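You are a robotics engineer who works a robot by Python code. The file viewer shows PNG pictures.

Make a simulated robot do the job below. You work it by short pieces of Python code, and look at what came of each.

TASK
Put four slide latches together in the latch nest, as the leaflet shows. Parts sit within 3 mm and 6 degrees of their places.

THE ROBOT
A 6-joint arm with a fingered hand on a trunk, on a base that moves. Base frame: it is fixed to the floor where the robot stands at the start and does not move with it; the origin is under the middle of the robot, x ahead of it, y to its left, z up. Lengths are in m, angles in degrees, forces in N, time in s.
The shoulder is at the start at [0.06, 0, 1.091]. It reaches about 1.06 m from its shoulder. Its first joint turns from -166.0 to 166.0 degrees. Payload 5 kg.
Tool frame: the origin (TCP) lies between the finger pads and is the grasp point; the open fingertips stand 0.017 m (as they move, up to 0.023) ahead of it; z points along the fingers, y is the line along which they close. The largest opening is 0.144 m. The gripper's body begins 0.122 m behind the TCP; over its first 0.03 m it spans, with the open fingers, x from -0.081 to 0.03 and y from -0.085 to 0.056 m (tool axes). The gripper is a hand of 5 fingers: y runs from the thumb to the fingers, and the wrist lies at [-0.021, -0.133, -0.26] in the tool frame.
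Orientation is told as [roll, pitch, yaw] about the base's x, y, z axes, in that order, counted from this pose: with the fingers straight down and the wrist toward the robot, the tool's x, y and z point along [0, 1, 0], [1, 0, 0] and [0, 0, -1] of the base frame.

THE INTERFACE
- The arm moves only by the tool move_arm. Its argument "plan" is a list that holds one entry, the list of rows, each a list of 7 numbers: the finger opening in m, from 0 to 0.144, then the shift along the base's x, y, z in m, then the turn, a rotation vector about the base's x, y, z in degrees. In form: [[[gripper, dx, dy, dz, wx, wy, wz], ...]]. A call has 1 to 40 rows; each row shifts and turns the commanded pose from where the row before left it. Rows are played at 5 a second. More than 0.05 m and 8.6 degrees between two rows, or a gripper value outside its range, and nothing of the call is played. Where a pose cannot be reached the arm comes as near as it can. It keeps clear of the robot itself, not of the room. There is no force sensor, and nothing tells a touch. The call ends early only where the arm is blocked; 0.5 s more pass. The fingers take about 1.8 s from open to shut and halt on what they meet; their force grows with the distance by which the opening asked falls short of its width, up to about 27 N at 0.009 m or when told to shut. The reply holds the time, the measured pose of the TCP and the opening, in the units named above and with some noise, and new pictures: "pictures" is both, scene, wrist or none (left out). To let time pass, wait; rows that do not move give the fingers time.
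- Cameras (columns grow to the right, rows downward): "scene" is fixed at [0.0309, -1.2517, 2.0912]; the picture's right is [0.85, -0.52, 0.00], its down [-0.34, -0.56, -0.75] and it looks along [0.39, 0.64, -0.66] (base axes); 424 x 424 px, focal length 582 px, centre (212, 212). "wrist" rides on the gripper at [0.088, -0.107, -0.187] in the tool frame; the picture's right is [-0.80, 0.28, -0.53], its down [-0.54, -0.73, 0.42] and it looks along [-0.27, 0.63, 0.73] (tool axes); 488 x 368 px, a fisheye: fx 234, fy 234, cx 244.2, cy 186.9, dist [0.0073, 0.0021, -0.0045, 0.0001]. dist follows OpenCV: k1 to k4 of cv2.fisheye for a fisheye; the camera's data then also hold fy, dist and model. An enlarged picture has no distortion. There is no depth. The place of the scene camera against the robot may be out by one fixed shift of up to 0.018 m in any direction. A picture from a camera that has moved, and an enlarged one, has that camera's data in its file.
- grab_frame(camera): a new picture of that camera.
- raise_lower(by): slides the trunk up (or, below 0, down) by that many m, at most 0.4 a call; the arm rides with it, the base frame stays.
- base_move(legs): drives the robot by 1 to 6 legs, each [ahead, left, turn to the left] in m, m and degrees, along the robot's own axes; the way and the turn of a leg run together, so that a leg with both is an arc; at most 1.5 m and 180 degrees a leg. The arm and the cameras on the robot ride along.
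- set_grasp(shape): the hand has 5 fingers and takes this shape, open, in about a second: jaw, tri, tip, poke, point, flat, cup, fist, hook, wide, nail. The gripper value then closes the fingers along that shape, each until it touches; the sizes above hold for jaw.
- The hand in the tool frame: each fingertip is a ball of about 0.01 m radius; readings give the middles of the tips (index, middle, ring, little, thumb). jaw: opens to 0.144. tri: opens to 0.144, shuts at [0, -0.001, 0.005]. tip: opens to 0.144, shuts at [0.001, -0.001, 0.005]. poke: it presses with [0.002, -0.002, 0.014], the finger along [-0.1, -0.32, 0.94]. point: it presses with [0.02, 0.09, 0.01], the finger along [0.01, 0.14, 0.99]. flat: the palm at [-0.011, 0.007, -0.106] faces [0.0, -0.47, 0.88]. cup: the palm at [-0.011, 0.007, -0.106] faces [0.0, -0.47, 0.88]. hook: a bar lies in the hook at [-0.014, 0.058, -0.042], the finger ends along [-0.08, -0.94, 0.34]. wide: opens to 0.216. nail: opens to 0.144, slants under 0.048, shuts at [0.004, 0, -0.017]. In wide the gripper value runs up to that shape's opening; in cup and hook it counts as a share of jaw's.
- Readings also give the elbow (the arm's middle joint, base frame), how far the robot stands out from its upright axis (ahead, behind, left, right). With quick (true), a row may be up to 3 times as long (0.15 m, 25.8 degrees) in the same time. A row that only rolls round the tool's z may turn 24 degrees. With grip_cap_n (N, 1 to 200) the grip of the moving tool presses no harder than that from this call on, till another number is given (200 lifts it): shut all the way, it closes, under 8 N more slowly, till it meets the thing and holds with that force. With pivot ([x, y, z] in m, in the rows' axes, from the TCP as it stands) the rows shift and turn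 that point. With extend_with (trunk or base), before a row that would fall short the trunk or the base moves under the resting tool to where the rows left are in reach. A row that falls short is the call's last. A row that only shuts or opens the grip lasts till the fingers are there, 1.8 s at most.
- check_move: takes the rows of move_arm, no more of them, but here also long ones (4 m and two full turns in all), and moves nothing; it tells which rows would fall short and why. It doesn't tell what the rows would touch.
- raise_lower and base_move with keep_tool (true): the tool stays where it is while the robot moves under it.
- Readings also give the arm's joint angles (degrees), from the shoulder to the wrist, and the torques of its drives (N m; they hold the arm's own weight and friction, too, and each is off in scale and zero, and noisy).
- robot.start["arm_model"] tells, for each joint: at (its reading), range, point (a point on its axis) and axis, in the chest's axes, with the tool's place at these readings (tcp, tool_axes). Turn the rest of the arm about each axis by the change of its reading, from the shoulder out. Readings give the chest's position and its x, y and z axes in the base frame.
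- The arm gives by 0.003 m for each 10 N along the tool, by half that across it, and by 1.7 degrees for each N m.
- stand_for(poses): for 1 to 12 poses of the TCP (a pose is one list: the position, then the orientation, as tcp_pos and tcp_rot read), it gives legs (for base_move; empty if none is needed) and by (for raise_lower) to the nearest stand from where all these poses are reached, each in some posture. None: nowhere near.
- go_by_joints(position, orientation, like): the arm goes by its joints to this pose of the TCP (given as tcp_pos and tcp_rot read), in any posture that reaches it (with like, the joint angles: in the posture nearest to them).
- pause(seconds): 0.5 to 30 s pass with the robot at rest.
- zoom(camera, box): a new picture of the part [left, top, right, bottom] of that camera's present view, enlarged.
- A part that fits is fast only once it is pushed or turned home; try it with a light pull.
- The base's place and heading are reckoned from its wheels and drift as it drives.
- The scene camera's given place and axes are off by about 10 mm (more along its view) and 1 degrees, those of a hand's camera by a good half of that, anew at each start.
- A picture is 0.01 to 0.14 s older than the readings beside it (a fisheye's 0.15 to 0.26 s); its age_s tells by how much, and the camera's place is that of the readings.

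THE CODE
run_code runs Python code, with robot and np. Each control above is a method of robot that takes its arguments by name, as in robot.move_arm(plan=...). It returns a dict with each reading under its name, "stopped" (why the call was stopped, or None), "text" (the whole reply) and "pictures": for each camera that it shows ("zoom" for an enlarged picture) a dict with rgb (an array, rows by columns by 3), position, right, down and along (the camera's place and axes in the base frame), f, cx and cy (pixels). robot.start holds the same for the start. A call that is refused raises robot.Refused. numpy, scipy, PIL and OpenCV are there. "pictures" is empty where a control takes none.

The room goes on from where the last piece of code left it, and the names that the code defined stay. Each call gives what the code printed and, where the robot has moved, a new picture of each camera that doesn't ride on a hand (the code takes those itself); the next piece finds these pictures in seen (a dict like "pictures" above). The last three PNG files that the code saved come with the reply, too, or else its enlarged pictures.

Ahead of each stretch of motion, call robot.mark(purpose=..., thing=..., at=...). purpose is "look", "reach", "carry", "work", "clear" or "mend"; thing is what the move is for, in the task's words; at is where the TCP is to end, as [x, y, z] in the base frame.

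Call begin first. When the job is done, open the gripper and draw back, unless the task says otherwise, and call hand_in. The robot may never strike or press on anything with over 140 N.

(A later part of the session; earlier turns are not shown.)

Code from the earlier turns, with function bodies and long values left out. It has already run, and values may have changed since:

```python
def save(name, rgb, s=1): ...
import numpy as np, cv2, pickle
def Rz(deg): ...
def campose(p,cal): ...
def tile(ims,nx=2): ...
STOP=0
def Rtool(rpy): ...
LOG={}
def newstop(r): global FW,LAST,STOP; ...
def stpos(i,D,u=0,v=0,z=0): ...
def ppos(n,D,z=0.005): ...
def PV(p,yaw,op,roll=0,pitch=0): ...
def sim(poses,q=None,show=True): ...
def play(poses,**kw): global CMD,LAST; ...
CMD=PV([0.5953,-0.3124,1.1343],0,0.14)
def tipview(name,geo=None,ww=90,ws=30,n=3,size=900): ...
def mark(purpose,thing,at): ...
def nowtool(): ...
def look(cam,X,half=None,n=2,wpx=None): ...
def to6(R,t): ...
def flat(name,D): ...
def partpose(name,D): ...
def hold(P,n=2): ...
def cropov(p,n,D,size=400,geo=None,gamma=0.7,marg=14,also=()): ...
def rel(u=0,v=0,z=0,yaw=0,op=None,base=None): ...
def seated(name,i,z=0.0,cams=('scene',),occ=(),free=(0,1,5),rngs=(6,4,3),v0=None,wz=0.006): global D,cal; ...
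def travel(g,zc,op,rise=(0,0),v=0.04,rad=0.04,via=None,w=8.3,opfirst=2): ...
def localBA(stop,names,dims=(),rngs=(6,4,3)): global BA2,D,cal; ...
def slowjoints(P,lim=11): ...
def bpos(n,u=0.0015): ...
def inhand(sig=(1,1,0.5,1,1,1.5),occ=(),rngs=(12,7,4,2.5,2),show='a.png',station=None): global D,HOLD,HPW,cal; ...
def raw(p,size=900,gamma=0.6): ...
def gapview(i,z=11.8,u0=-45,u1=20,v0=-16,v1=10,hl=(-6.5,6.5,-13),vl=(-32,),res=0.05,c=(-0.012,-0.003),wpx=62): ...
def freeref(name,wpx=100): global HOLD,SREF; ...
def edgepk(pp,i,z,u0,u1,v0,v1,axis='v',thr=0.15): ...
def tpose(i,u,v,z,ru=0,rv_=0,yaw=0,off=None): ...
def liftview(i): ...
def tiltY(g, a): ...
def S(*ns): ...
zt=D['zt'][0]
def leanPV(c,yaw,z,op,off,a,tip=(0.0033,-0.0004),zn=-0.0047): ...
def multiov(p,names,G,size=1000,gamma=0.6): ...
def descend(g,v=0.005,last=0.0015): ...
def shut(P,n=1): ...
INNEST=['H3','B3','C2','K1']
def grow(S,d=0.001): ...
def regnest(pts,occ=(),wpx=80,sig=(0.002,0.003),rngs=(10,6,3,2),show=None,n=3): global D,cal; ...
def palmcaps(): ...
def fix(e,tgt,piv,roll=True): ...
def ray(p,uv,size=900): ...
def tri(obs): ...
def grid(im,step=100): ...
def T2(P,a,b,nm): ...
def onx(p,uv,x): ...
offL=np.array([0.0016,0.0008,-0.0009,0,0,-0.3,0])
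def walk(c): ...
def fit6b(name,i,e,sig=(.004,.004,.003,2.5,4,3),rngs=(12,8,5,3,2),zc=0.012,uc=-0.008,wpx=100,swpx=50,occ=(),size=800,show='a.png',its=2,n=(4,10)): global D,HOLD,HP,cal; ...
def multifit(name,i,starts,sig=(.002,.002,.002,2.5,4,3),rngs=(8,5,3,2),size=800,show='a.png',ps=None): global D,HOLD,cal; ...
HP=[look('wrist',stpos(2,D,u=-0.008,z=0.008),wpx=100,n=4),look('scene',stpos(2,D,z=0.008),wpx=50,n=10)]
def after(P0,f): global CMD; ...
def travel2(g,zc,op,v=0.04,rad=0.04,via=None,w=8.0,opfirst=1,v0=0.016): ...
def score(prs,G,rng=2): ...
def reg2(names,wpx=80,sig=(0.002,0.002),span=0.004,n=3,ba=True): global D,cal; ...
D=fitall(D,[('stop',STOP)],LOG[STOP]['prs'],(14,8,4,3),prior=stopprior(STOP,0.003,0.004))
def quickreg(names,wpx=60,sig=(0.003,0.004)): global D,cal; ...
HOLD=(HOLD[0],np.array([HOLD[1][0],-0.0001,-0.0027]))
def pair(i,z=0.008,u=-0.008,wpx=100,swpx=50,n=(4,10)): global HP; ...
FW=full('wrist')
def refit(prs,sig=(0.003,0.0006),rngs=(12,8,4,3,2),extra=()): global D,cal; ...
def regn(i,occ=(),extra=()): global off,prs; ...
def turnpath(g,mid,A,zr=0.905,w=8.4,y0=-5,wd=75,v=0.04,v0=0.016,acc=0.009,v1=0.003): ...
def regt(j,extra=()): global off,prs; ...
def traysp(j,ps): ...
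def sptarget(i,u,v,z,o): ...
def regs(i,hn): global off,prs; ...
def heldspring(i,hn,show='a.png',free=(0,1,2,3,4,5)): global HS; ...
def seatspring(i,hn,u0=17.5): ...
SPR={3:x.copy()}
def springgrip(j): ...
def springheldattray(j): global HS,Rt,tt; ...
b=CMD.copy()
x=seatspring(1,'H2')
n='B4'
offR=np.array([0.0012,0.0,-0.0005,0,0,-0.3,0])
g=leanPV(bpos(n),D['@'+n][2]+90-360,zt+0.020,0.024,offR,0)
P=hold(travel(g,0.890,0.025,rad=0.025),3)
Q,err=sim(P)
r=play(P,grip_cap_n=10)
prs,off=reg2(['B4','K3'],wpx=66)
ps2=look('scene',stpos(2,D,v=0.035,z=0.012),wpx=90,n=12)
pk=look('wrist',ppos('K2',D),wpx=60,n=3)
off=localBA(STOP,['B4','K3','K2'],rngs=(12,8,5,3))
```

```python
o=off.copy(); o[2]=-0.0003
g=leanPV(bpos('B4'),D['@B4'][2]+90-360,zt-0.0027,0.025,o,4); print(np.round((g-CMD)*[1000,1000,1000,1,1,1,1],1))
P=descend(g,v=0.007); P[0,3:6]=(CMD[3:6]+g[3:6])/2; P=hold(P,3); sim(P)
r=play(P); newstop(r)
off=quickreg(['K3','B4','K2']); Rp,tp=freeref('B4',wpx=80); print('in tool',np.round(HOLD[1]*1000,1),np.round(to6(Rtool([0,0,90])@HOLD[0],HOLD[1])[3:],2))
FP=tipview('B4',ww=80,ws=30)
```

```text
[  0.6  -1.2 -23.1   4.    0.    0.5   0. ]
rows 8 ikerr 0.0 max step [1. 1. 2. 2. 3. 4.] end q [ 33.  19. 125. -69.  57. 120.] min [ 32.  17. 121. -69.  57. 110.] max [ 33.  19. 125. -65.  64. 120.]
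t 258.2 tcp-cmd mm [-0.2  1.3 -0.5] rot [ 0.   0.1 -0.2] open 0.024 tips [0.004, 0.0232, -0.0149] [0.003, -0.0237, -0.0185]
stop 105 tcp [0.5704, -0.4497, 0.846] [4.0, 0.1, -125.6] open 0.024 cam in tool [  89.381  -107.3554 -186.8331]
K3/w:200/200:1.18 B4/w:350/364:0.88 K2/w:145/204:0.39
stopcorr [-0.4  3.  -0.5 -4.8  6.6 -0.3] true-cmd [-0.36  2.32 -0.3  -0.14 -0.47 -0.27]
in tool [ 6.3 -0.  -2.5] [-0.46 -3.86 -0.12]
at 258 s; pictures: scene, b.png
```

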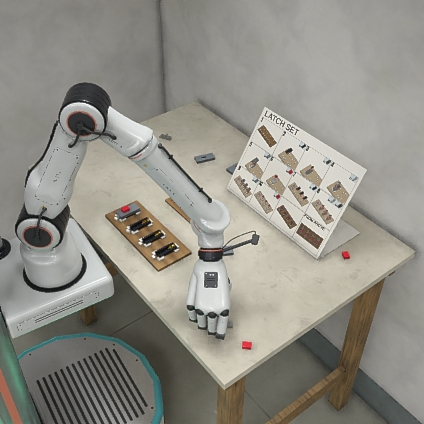

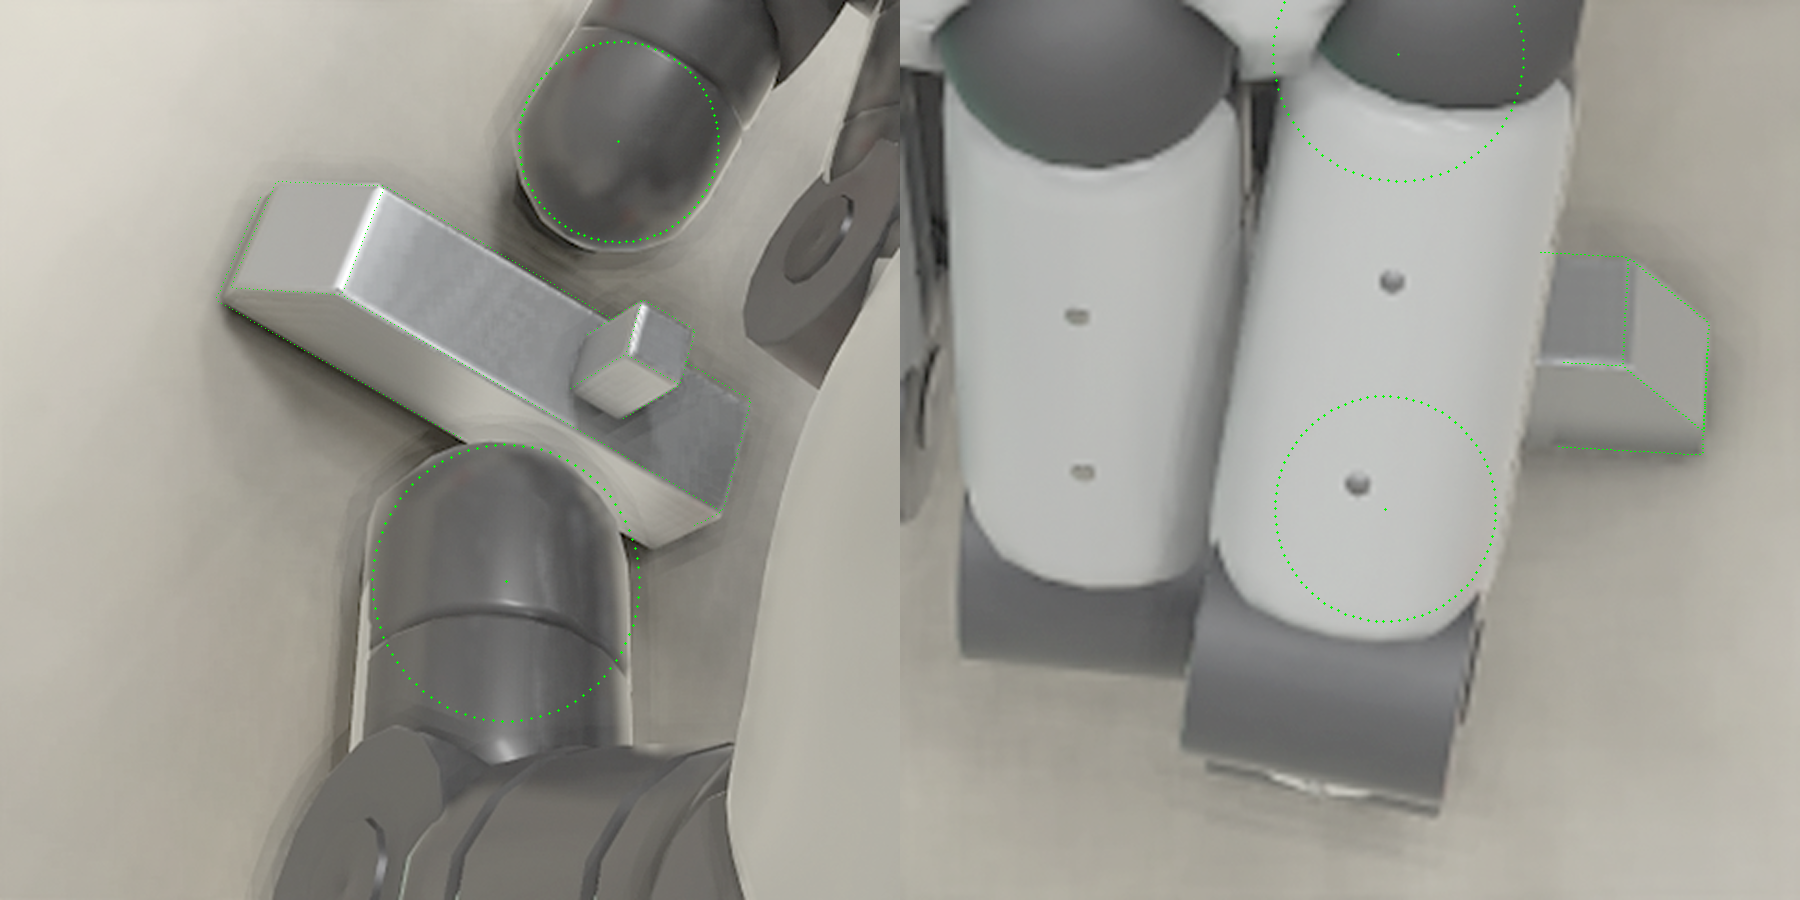

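```python
g=CMD.copy(); dx=Rtool([0,0,CMD[5]])@np.array([0.002,0.0003,0.0003]); g[:3]+=dx
P=shut(np.array([g,g]),2); r=play(P,grip_cap_n=10); newstop(r)
off=quickreg(['K3','K2'])
Rt,tt=nowtool(); Rp,tp=partpose('B4',D); HOLD=(Rt.T@Rp,Rt.T@(tp-tt)); x=inhand(sig=(1.5,1.5,0.7,1.5,1.5,2))
print(np.round(to6(Rtool([0,0,90])@HOLD[0],HOLD[1])[3:],2))
```

```text
t 260.4 tcp-cmd mm [ 0.9  1.9 -2. ] rot [ 0.   0.1 -0.2] open 0.0058 tips [0.0047, 0.0108, -0.0164] [0.0021, -0.0169, -0.0178]
stop 106 tcp [0.5729, -0.4505, 0.8442] [4.0, 0.1, -125.6] open 0.0058 cam in tool [  86.835  -107.1582 -188.9162]
K3/w:203/203:0.52 K2/w:173/202:0.37
stopcorr [-1.5 -0.2  0.7  0.9 -7.2 -3. ] true-cmd [-0.1   2.85 -0.7   0.24  0.34 -0.4 ]
change (mm,deg, part axes) [-0.41 -1.61  0.33 -2.33  0.56  1.86] n 211 / 305 med 0.24
in tool [ 5.   -1.63 -3.58] world [  0.5767  -0.451    0.8495  -2.3229   0.5998 146.1063]
[-2.12 -3.65  1.82]
at 260 s; pictures: scene, a.png
```

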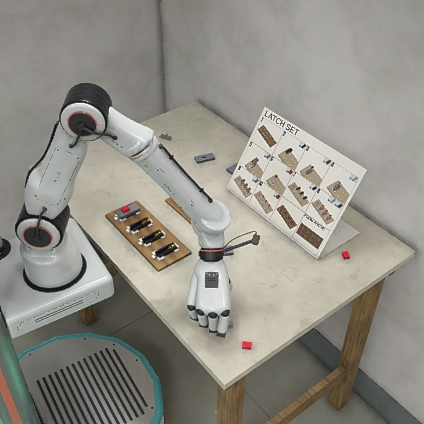

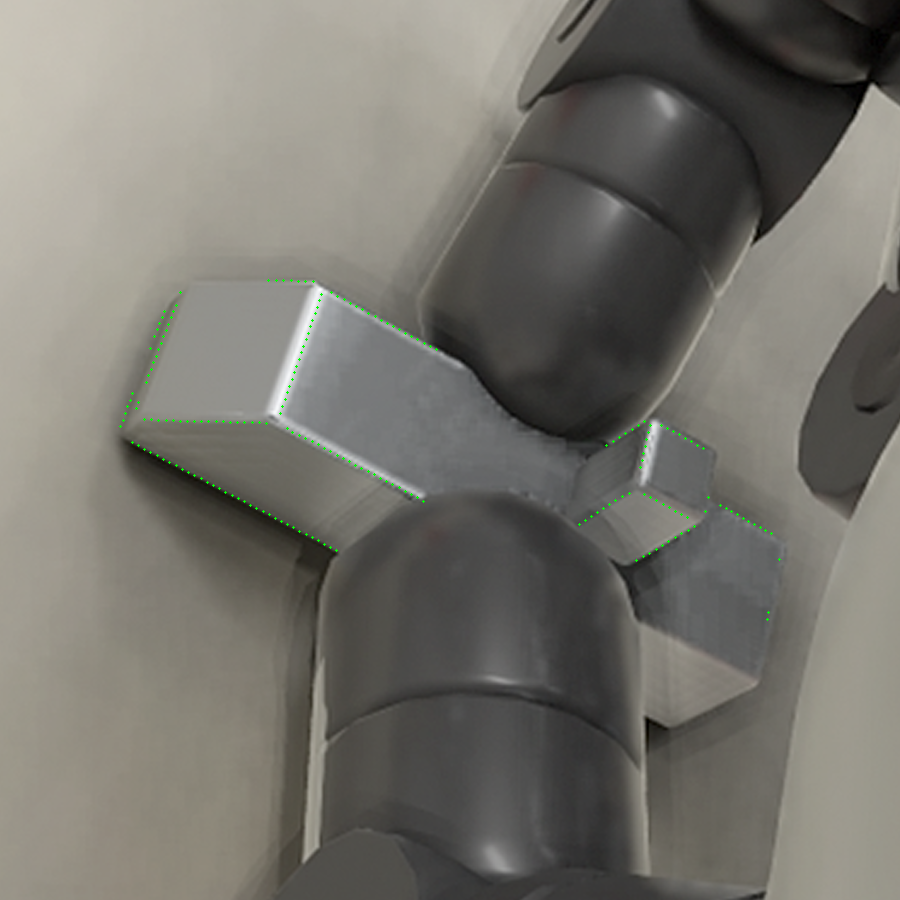

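```python
offN3=np.array([0.0016,0.0016,-0.0007,0,0,-0.3,0])
g=tpose(3,-16.8,-0.1,15.0,off=offN3); print(np.round(g,4))
for mx,mz,A in ((0.62,0.895,22),(0.62,0.90,28),(0.60,0.90,28),(0.65,0.895,22)):
    P=turnpath(g,PV([mx,-0.32,mz],0,0),A,zr=0.882,y0=-30,wd=70,v=0.03,v0=0.004,acc=0.006,w=8.4); print(mx,mz,A,end=' '); Q,err=sim(P)
print(np.round(P[[0,1,2,3,4,5,-8,-7,-6,-5,-4,-3,-2,-1]],3))
```

```text
[ 0.5597 -0.1451  0.8723  3.7174 -2.004  94.4436  0.    ]
0.62 0.895 22 rows 35 ikerr 0.0 max step [ 2.  2.  2. 11.  6. 18.] end q [  29.   13.  129.    9.   80. -166.] min [  29.    4.  125.  -68.   27. -166.] max [ 42.  19. 132.  28.  83. 120.]
0.62 0.9 28 rows 35 ikerr 0.0 max step [ 2.  3.  2. 11.  6. 18.] end q [  29.   13.  129.    9.   80. -166.] min [  29.    4.  121.  -68.   31. -166.] max [ 43.  19. 131.  25.  83. 120.]
0.6 0.9 28 rows 35 ikerr 0.0 max step [ 2.  3.  2. 11.  6. 18.] end q [  29.   13.  129.    9.   80. -166.] min [  29.    2.  123.  -68.   31. -166.] max [ 44.  19. 133.  24.  83. 120.]
0.65 0.895 22 rows 35 ikerr 0.0 max step [ 2.  2.  2. 11.  6. 17.] end q [  29.   13.  129.    9.   80. -166.] min [  29.    7.  122.  -68.   29. -166.] max [ 39.  19. 130.  28.  83. 120.]
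[[   0.572   -0.452    0.851    4.       0.    -125.385    0.   ]
 [   0.572   -0.452    0.862    4.       0.    -125.385    0.   ]
 [   0.573   -0.452    0.878    3.999    0.146 -124.572    0.   ]
 [   0.582   -0.445    0.883    3.991    1.29  -118.506    0.   ]
 [   0.592   -0.437    0.885    3.981    2.873 -110.947    0.   ]
 [   0.601   -0.429    0.886    3.971    4.751 -102.986    0.   ]
 [   0.591   -0.184    0.894    3.746    0.144   72.296    0.   ]
 [   0.583   -0.172    0.894    3.737   -0.633   78.918    0.   ]
 [   0.575   -0.162    0.893    3.73    -1.198   84.603    0.   ]
 [   0.568   -0.154    0.893    3.724   -1.608   89.342    0.   ]
 [   0.562   -0.147    0.891    3.719   -1.906   93.13     0.   ]
 [   0.56    -0.145    0.882    3.717   -2.004   94.443    0.   ]
 [   0.56    -0.145    0.876    3.717   -2.004   94.444    0.   ]
 [   0.56    -0.145    0.872    3.717   -2.004   94.444    0.   ]]
at 260 s; pictures: none, as the robot has not moved
```

```python
P=hold(turnpath(g,PV([0.62,-0.32,0.897],0,0),25,zr=0.882,y0=-30,wd=70,v=0.03,v0=0.004,acc=0.006,w=8.4),4); P[:,6]=0; Q,err=sim(P); assert err<1 and len(P)<=40
mark('carry','bolt',tpose(3,-16.8,-0.1,9,off=offN3))
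r=play(P); newstop(r)
Rt,tt=nowtool(); D['#B4']=to6(Rt@HOLD[0],tt+Rt@HOLD[1])
regn(3,['B4']); x=inhand(sig=(1,1,1.5,2,2,2),station=3)
```

```text
rows 39 ikerr 0.0 max step [ 2.  3.  2. 11.  6. 18.] end q [  29.   13.  129.    9.   80. -166.] min [  29.    4.  123.  -68.   30. -166.] max [ 42.  19. 132.  26.  83. 120.]
t 268.3 tcp-cmd mm [ 1.8  1.1 -1. ] rot [ 0.1  0.1 -0.3] open 0.0057 tips [0.0047, 0.0108, -0.0164] [0.0021, -0.0169, -0.0178]
stop 107 tcp [0.5615, -0.144, 0.8713] [3.8, -1.9, 94.1] open 0.0057 cam in tool [  86.66   -106.7321 -188.5165]
score 0.66 stopcorr [-1.  -0.3 -0.4 -2.3 -1.4  0.7] true-cmd [ 1.85  1.31 -0.31  0.07  0.04 -0.4 ]
change (mm,deg, part axes) [-0.91 -1.02  1.31  1.35 -1.23 -0.47] n 198 / 305 med 0.28
in tool [ 5.84 -2.49 -4.87] world [ 0.5563 -0.1469  0.8772  1.317  -1.1537  5.4495]
in station [-17.36  -1.29  16.71   1.32  -1.15  -0.57]
at 268 s; pictures: scene, a.png
```

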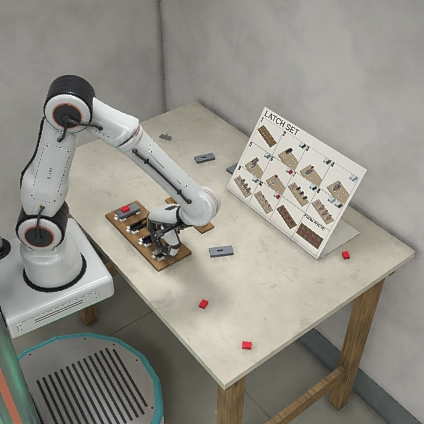

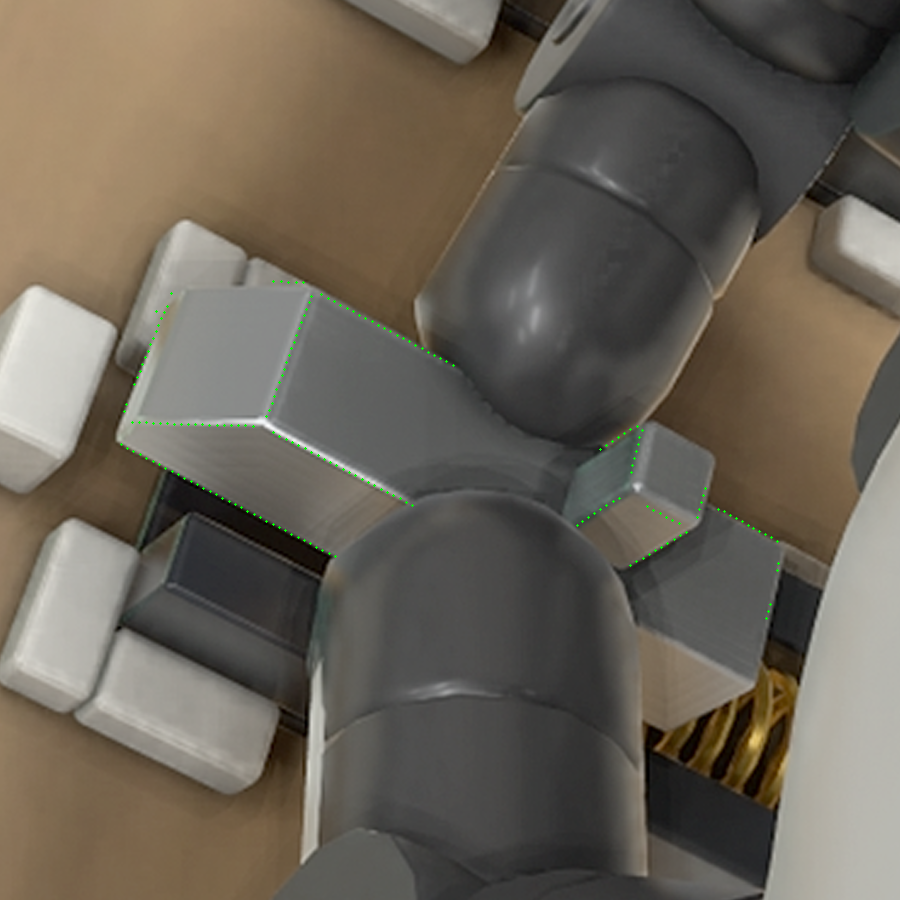

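```python
pair(3,z=0.02,u=-0.017,wpx=76,swpx=40,n=(4,12))
e=multifit('B4',3,[(-16.7+du,-0.4+dv,15.4+dz,0,0,0) for du,dv,dz in ((0,0,0),(-0.5,-0.7,1.2),(0.5,0.7,-1.2))],sig=(.002,.002,.002,2,2,2),rngs=(8,5,3,2),show='b.png')
def boltgap(i):
    pw,ps=gapview(i,z=11.8,u0=-46,u1=16,v0=-15,v1=15,hl=(-6.5,6.5,-13),vl=(-41.3,-32,7.0),res=0.05,c=(-0.016,-0.001),wpx=70)
    for p in (pw,ps):
        k=lambda u:(lambda o:np.round(o[:2]/o[2],3))(Rz(D['@N'][2]).T@(campose(p,D)[1]-stpos(i,D,u=u,v=-0.006,z=0.015)))
        print(p['cam'],k(-0.035),k(0.005),'front',edgepk(p,i,11.8,-31,-27,-9,0,thr=0.2),'rear',edgepk(p,i,11.8,3.5,7,-9,0,thr=0.2),'nose',edgepk(p,i,11.8,-43,-37,-2,1,'u',thr=0.3))
    return pw,ps
pw,ps=boltgap(3)
```

```text
1.08 [-16.88  -0.87  15.51  -0.79  -1.05  -1.36]
0.98 [-17.21  -0.94  16.14   1.15  -1.1   -0.4 ]
0.98 [-17.24  -0.91  16.05   1.18  -0.93  -0.41]
in tool [ 5.3 -2.1 -3.7]
wrist [-0.297 -0.561] [-0.508 -0.561] front [(-4.45, 0.99), (-6.45, 0.86)] rear [(-1.45, 0.03), (-2.4, 0.02), (-3.35, 0.03), (-4.2, 0.02), (-4.9, 0.03), (-5.6, 0.05), (-7.0, 0.06), (-7.45, 0.06), (-8.3, 0.05), (-8.75, 0.03)] nose [(-42.0, 0.99), (-39.4, 1.46)]
scene [-0.51  -0.851] [-0.543 -0.851] front [(-3.55, 0.47)] rear [(-0.65, 0.03), (-1.2, 0.03), (-2.0, 0.04), (-3.7, 0.03), (-4.45, 0.05), (-5.35, 0.06), (-6.55, 0.03), (-7.55, 0.03), (-8.35, 0.02)] nose [(-42.65, 0.78), (-38.6, 0.63)]
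at 268 s; pictures: b.png, a.png
```

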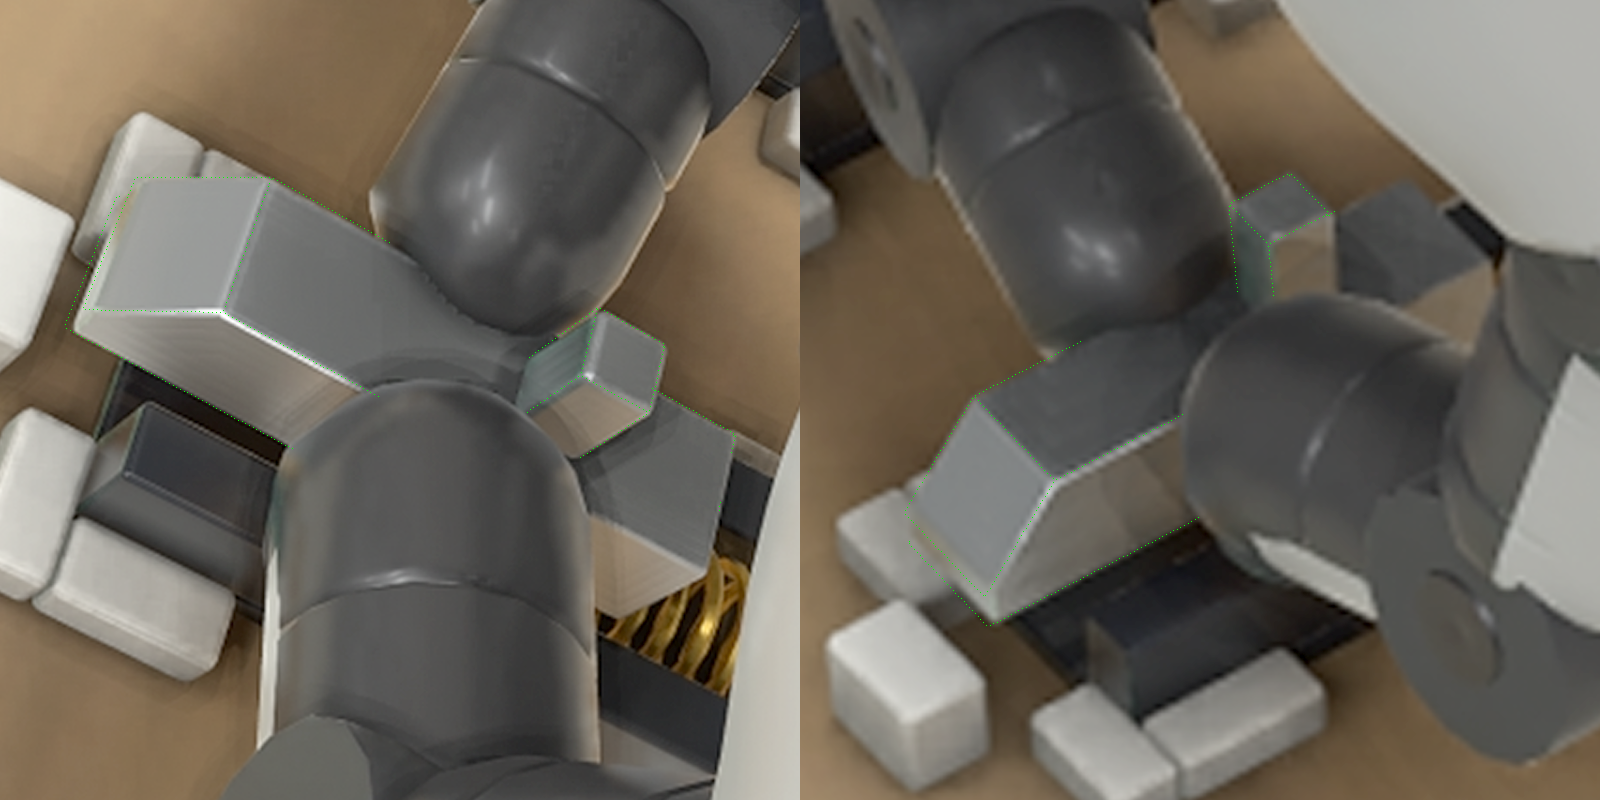

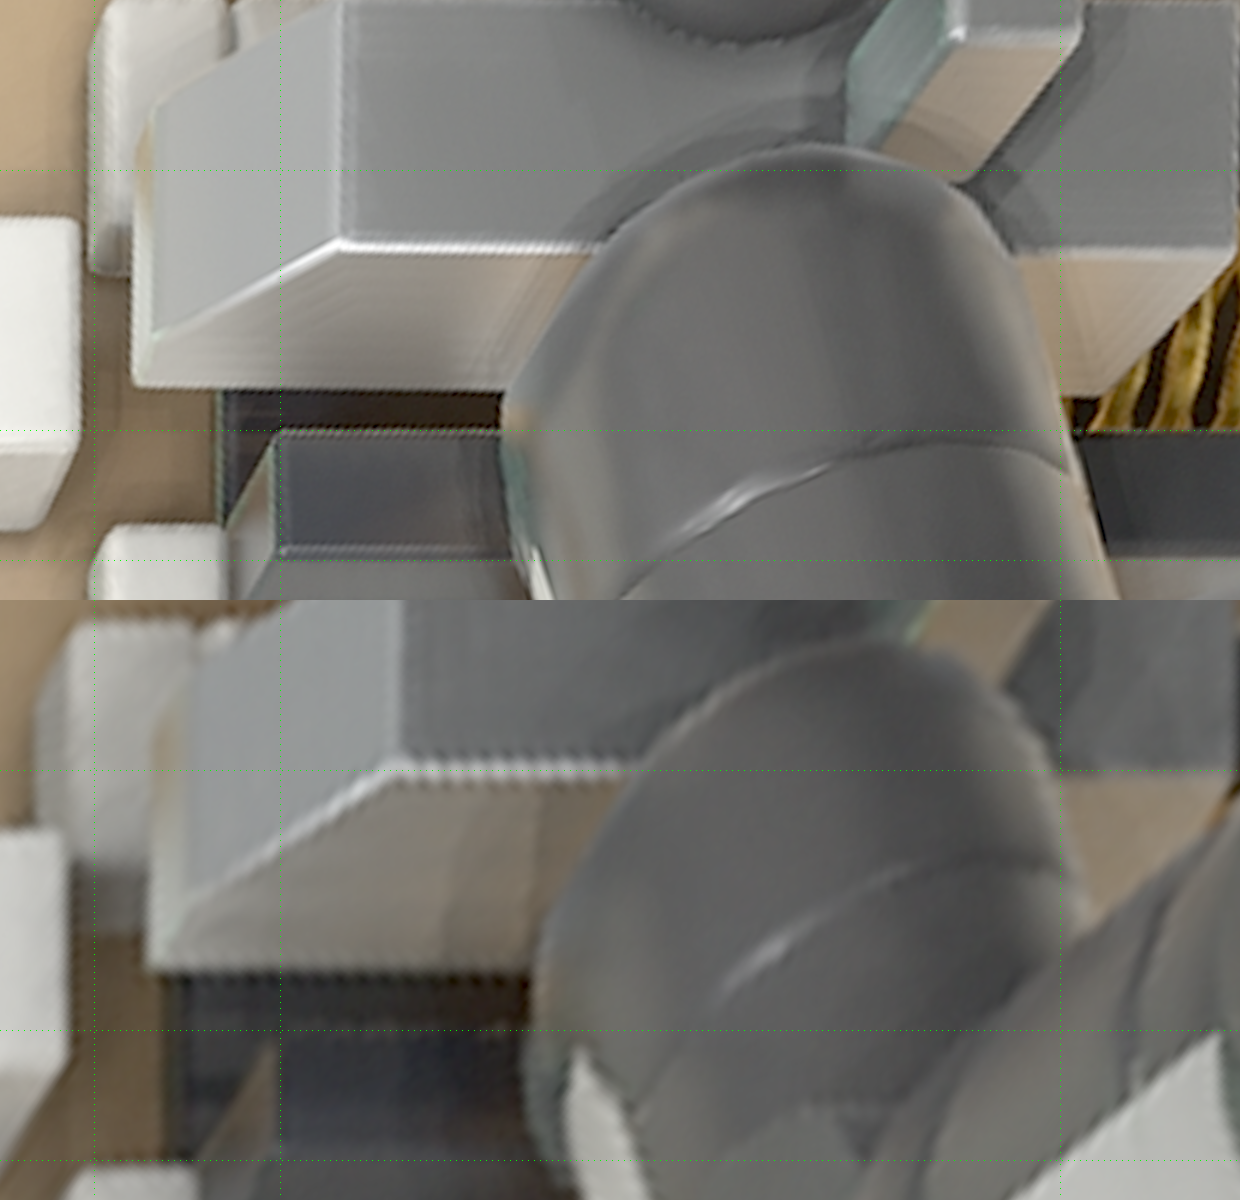

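```python
e=np.array([-16.6,-0.4,15.1,0,0,-0.4]); piv=partpose('B4',D)[1]-off[:3]
P=hold(np.array([fix(e,(-16.7,0,13.6,0,0,0),piv),fix(e,(-16.7,0,12.7,0,0,0),piv)]),3); r=play(P); newstop(r)
Rt,tt=nowtool(); D['#B4'][:3]=stpos(3,D,-0.0167,0,0.0127)
regn(3,['B4']); pw,ps=boltgap(3); print(edgepk(pw,3,11.8,7,7.8,-9,-2,thr=0.2))
```

```text
t 269.4 tcp-cmd mm [1.7 2.4 0.1] rot [ 0.1  0.1 -0.2] open 0.0057 tips [0.0047, 0.0108, -0.0164] [0.0021, -0.0169, -0.0178]
stop 108 tcp [0.5613, -0.1423, 0.87] [3.8, -1.9, 94.6] open 0.0057 cam in tool [  86.596  -106.7685 -188.5219]
score 0.67 stopcorr [-1.1 -0.3 -1.2 -1.2 -0.7  1.1] true-cmd [ 1.9   2.63  0.11  0.02  0.01 -0.3 ]
wrist [-0.295 -0.562] [-0.509 -0.562] front [(-3.95, 1.14), (-6.4, 0.9), (-6.75, 0.26)] rear [(-3.95, 0.2), (-7.0, 0.09), (-7.45, 0.11), (-8.45, 0.09)] nose [(-42.1, 1.03), (-39.95, 1.59)]
scene [-0.51  -0.851] [-0.543 -0.851] front [(-3.6, 0.37), (-6.15, 0.11)] rear [(-0.65, 0.04), (-2.05, 0.04), (-2.35, 0.04), (-4.7, 0.05), (-6.15, 0.03), (-6.9, 0.03), (-7.65, 0.02)] nose [(-42.65, 0.78), (-39.5, 0.59)]
[(-4.0, 0.79), (-6.25, 0.35), (-6.65, 0.58), (-8.05, 0.31), (-8.65, 0.22)]
at 269 s; pictures: scene, a.png
```

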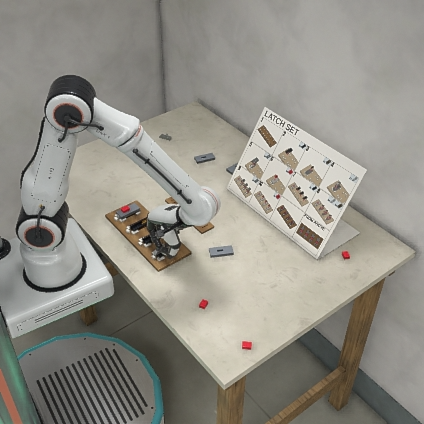

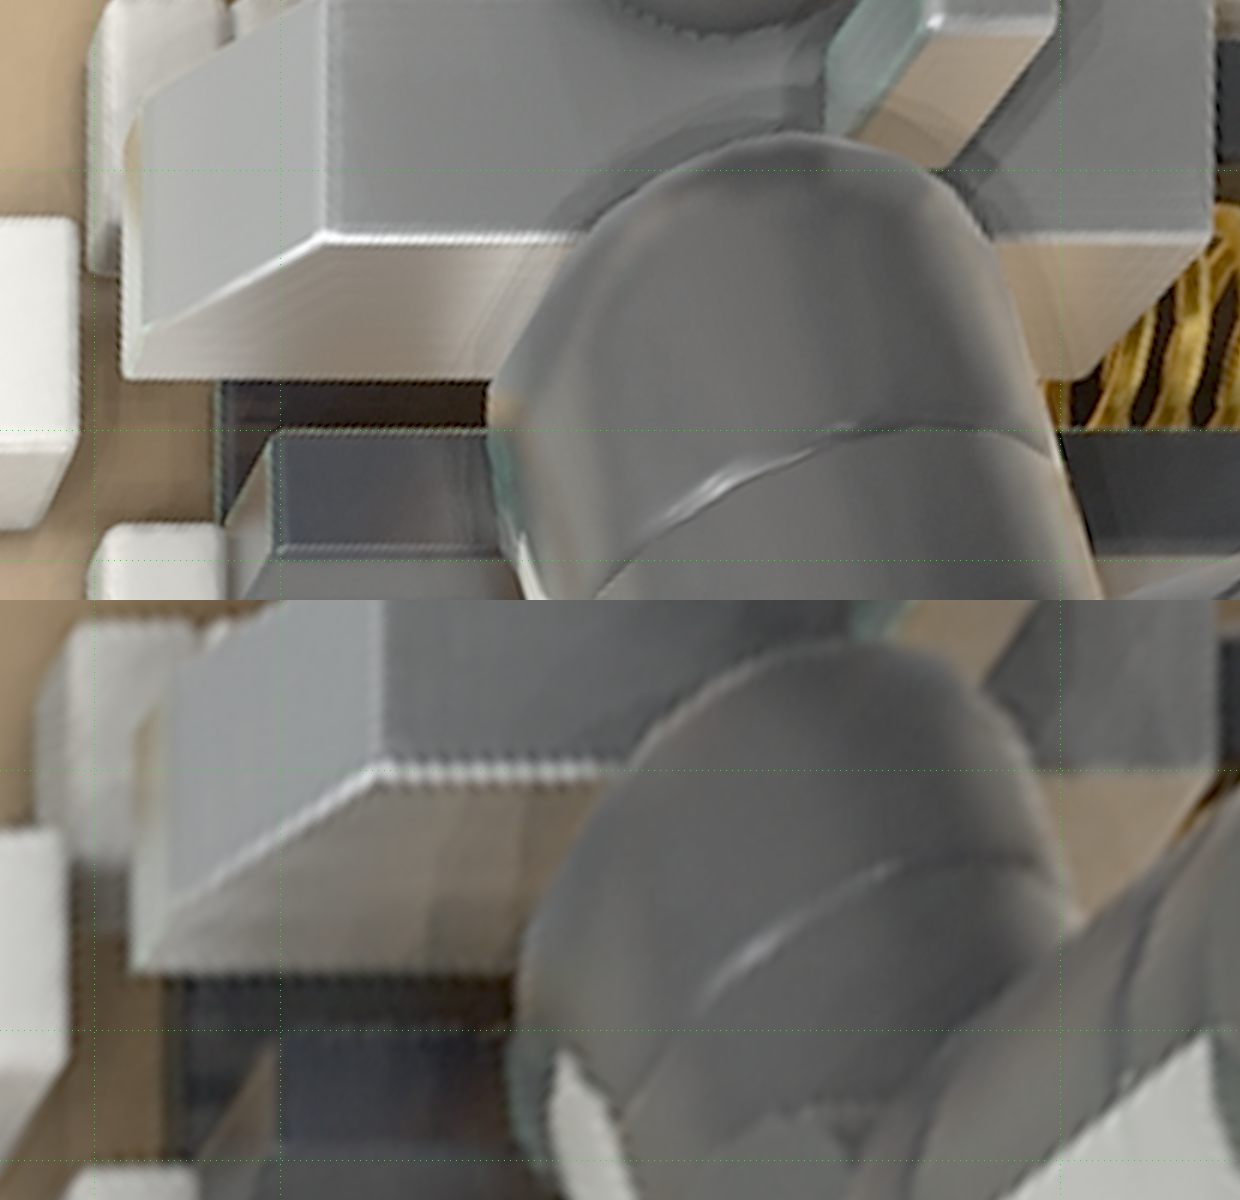

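```python
e=np.array([-16.65,1.15,13.3,0,0,0]); piv=stpos(3,D,-0.01665,0.00115,0.0133)-off[:3]
T=[(-16.7,0.7,12.5,2,0,0),(-16.7,0.4,11.7,2.8,0,0),(-16.7,-0.2,11.2,2.8,0,0),(-16.7,-0.5,10.9,2,0,0),(-16.7,-0.3,10.3,0.5,0,0)]
P=hold(np.array([fix(e,t,piv) for t in T]),3); Q,err=sim(P); assert err<1; r=play(P); newstop(r)
D['#B4'][:3]=stpos(3,D,-0.0167,0,0.011)
regn(3,['B4']); pw,ps=boltgap(3); print(edgepk(pw,3,11.8,6,7,-9,-2,thr=0.2))
```

```text
rows 8 ikerr 0.0 max step [2. 2. 1. 0. 2. 3.] end q [  29.   14.  129.   10.   80. -167.] min [  28.   13.  128.    9.   80. -169.] max [  30.   16.  129.   10.   83. -166.]
t 271.1 tcp-cmd mm [1.2 2.4 1.3] rot [ 0.2  0.1 -0.2] open 0.0065 tips [0.0047, 0.0108, -0.0164] [0.0026, -0.016, -0.0184]
stop 109 tcp [0.5609, -0.1437, 0.8682] [3.9, -2.4, 94.6] open 0.0065 cam in tool [  86.7335 -108.8902 -187.0627]
score 0.65 stopcorr [-0.5  1.3  0.1 -1.6 -0.6  3. ] true-cmd [ 1.62  1.88  0.8   0.18  0.1  -0.27]
wrist [-0.299 -0.59 ] [-0.516 -0.59 ] front [(-0.2, 0.74), (-0.65, 1.32), (-7.05, 0.38)] rear [(-0.5, 0.26), (-6.95, 0.5)] nose [(-42.05, 0.82), (-41.05, 1.37)]
scene [-0.51  -0.851] [-0.543 -0.851] front [(-7.0, 0.29)] rear [(-1.55, 0.04), (-2.4, 0.04), (-3.2, 0.08), (-4.5, 0.04), (-6.25, 0.13), (-8.4, 0.03)] nose [(-42.65, 0.76), (-41.2, 0.74)]
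[(-7.0, 0.71)]
at 271 s; pictures: scene, a.png
```

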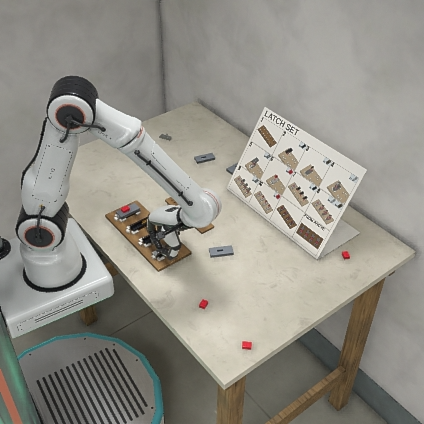

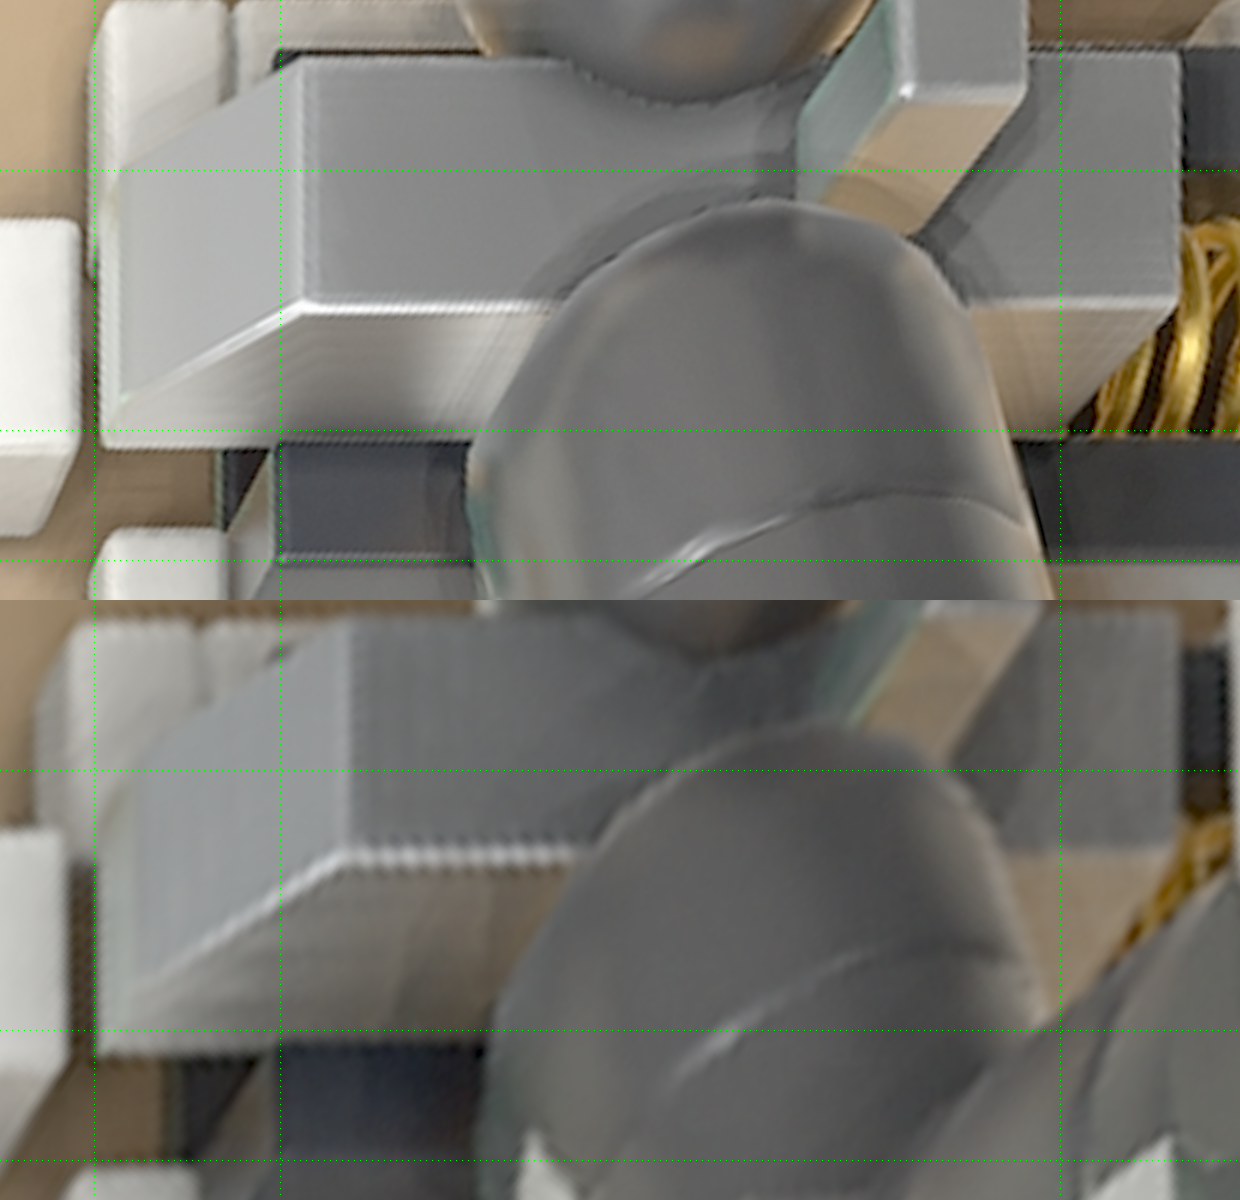

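```python
b=CMD.copy(); P=hold(np.array([rel(0,0.4,0.3,base=b),rel(0,0.5,0.3,op=0.016,base=b)]),3)
mark('clear','bolt',P[-1]); r=play(P); newstop(r)
D['#B4']=np.r_[stpos(3,D,-0.0167,-0.0005,0.003),0,0,D['@N'][2]]
regn(3,['B4']); pair(3,z=0.014,u=-0.017,wpx=76,swpx=40,n=(4,12))
for p in HP: p['occ']=flat('H4',D)[1]
e=multifit('B4',3,[(-16.7,-0.5,z,0,pi,0) for z,pi in ((3,0),(7,-10),(7,10),(11,0))],sig=(.002,.002,.002,2,3,2),rngs=(8,5,3,2))
```

```text
t 273.0 tcp-cmd mm [1.2 2.4 1.2] rot [ 0.3  0.2 -0.2] open 0.0163 tips [0.0048, 0.0164, -0.016] [0.0034, -0.0215, -0.0182]
stop 110 tcp [0.5608, -0.1432, 0.8684] [4.0, -2.3, 94.6] open 0.0163 cam in tool [  87.146  -109.2181 -186.7139]
score 0.65 stopcorr [-0.7  1.4 -0.2 -0.9 -0.5  2.5] true-cmd [ 1.33  2.09  0.55  0.14  0.08 -0.23]
1.1 [-16.84  -0.3    3.92   0.94  -1.47  -1.33]
0.57 [-16.87   0.72   5.98   4.51  -4.31   3.78]
0.53 [-17.2    0.67   8.81   0.08   4.82   3.08]
0.37 [-19.21  -2.88  10.69   1.4   12.83   3.33]
in tool [ 4.2 -2.1  3.6]
at 273 s; pictures: scene, a.png
```

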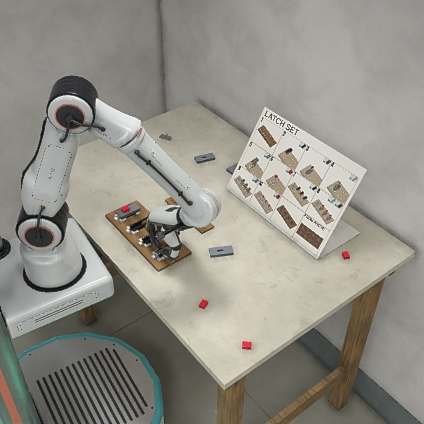

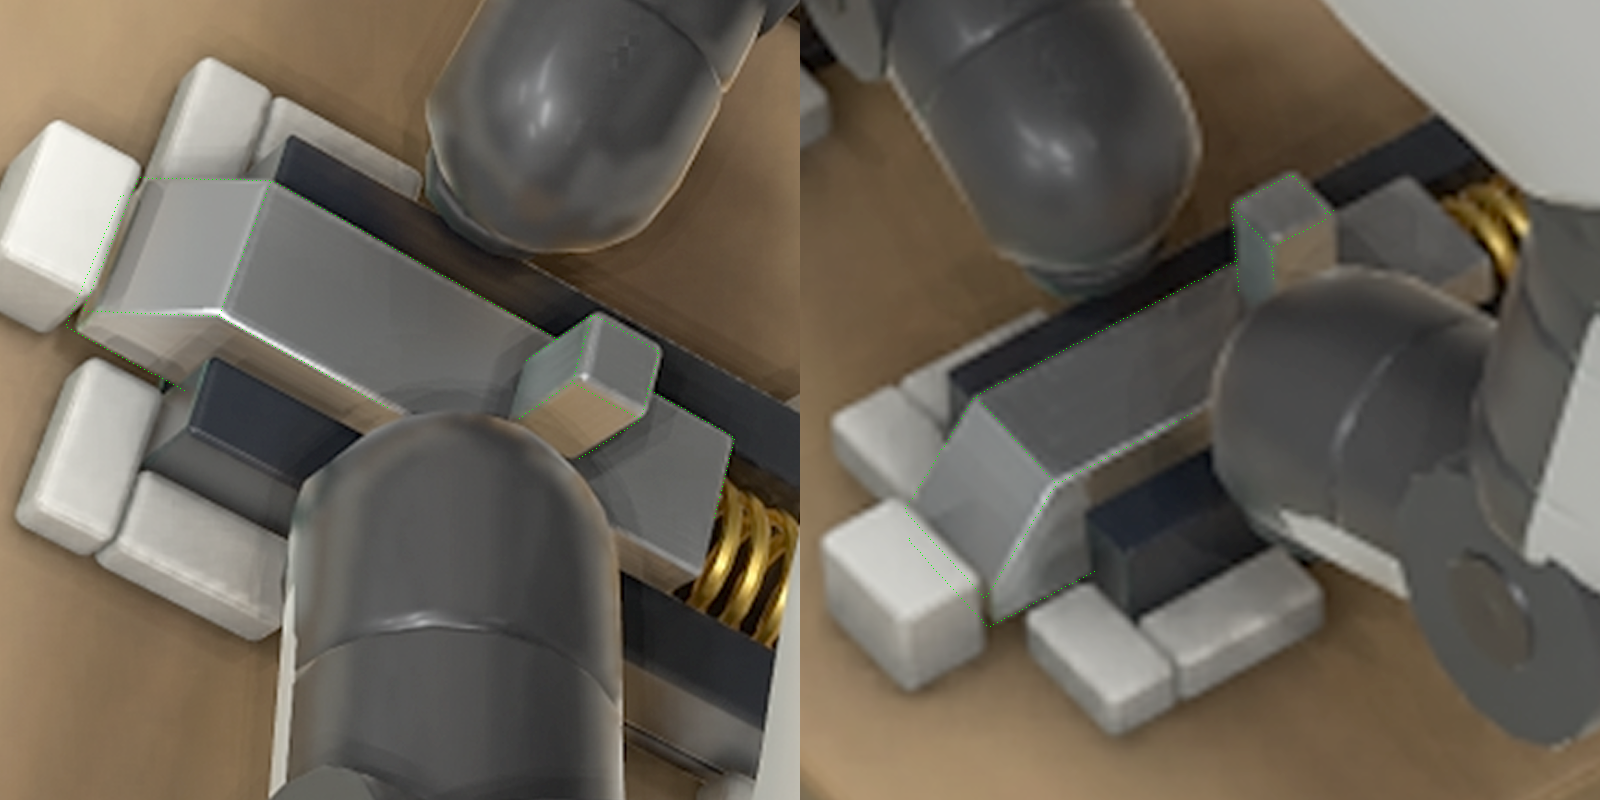

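```python
INNEST.append('B4'); D['#B4']=np.r_[stpos(3,D,-0.0167,-0.0004,0.003),0,0,D['@N'][2]]
n='B2'; g=leanPV(bpos(n,0.0005),D['@'+n][2]+90,zt+0.020,0.024,offL,8)
P=hold(slowjoints(travel(g,0.900,0.024,rad=0.03,opfirst=3)),3); Q,err=sim(P); assert err<1; print(np.round(P[:4],4))
mark('reach','bolt',leanPV(bpos(n),D['@'+n][2]+90,zt-0.003,0.024,offL,8))
r=play(P,grip_cap_n=10); newstop(r)
print(np.round(D['@B2'],4)); pb=look('scene',stpos(3,D,u=-0.015,z=0.012),wpx=40,n=12); pb['caps']=[]; pb['occ']=flat('H4',D)[1]
save('b.png',FW['rgb'],2)
prs,off=reg2(['B2'],wpx=66)
save('a.png',tile([cropov(p,k,D,800,marg=60) for p,k in prs]+[cropov(pb,'B4',D,800,marg=60,also=['H4'])],2))
```

```text
rows 21 ikerr 0.0 max step [5. 2. 3. 6. 6. 9.] end q [-27.  23. 115.  60.  20. -77.] min [ -27.    7.  115.    8.   20. -167.] max [ 29.  23. 132.  60.  84. -70.]
[[ 0.5596 -0.1456  0.8742  3.7277 -2.5039 94.8432  0.016 ]
 [ 0.5601 -0.1445  0.8895  3.7393 -2.4971 94.6994  0.016 ]
 [ 0.5688 -0.1256  0.8997  3.9391 -2.38   92.2343  0.016 ]
 [ 0.5825 -0.0957  0.9     4.2545 -2.1951 88.342   0.02  ]]
t 278.0 tcp-cmd mm [ 1.   0.8 -0.2] rot [0.1 0.3 0.1] open 0.024 tips [0.0029, 0.0221, -0.0159] [0.0031, -0.0236, -0.0176]
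stop 111 tcp [0.7463, 0.26, 0.8694] [8.1, 0.3, 42.2] open 0.024 cam in tool [  87.3928 -106.772  -187.5005]
[  0.7446   0.262  -48.1763]
scores [0.62, 0.6, 0.47, 0.38, 0.35, 0.3, 0.28, 0.22, 0.16]
stopcorr [-0.3  0.7  1.1  1.1  0.7 -1.5] true-cmd [ 1.55  2.01  1.29  0.16  0.02 -0.12]
at 278 s; pictures: scene, b.png, a.png
```

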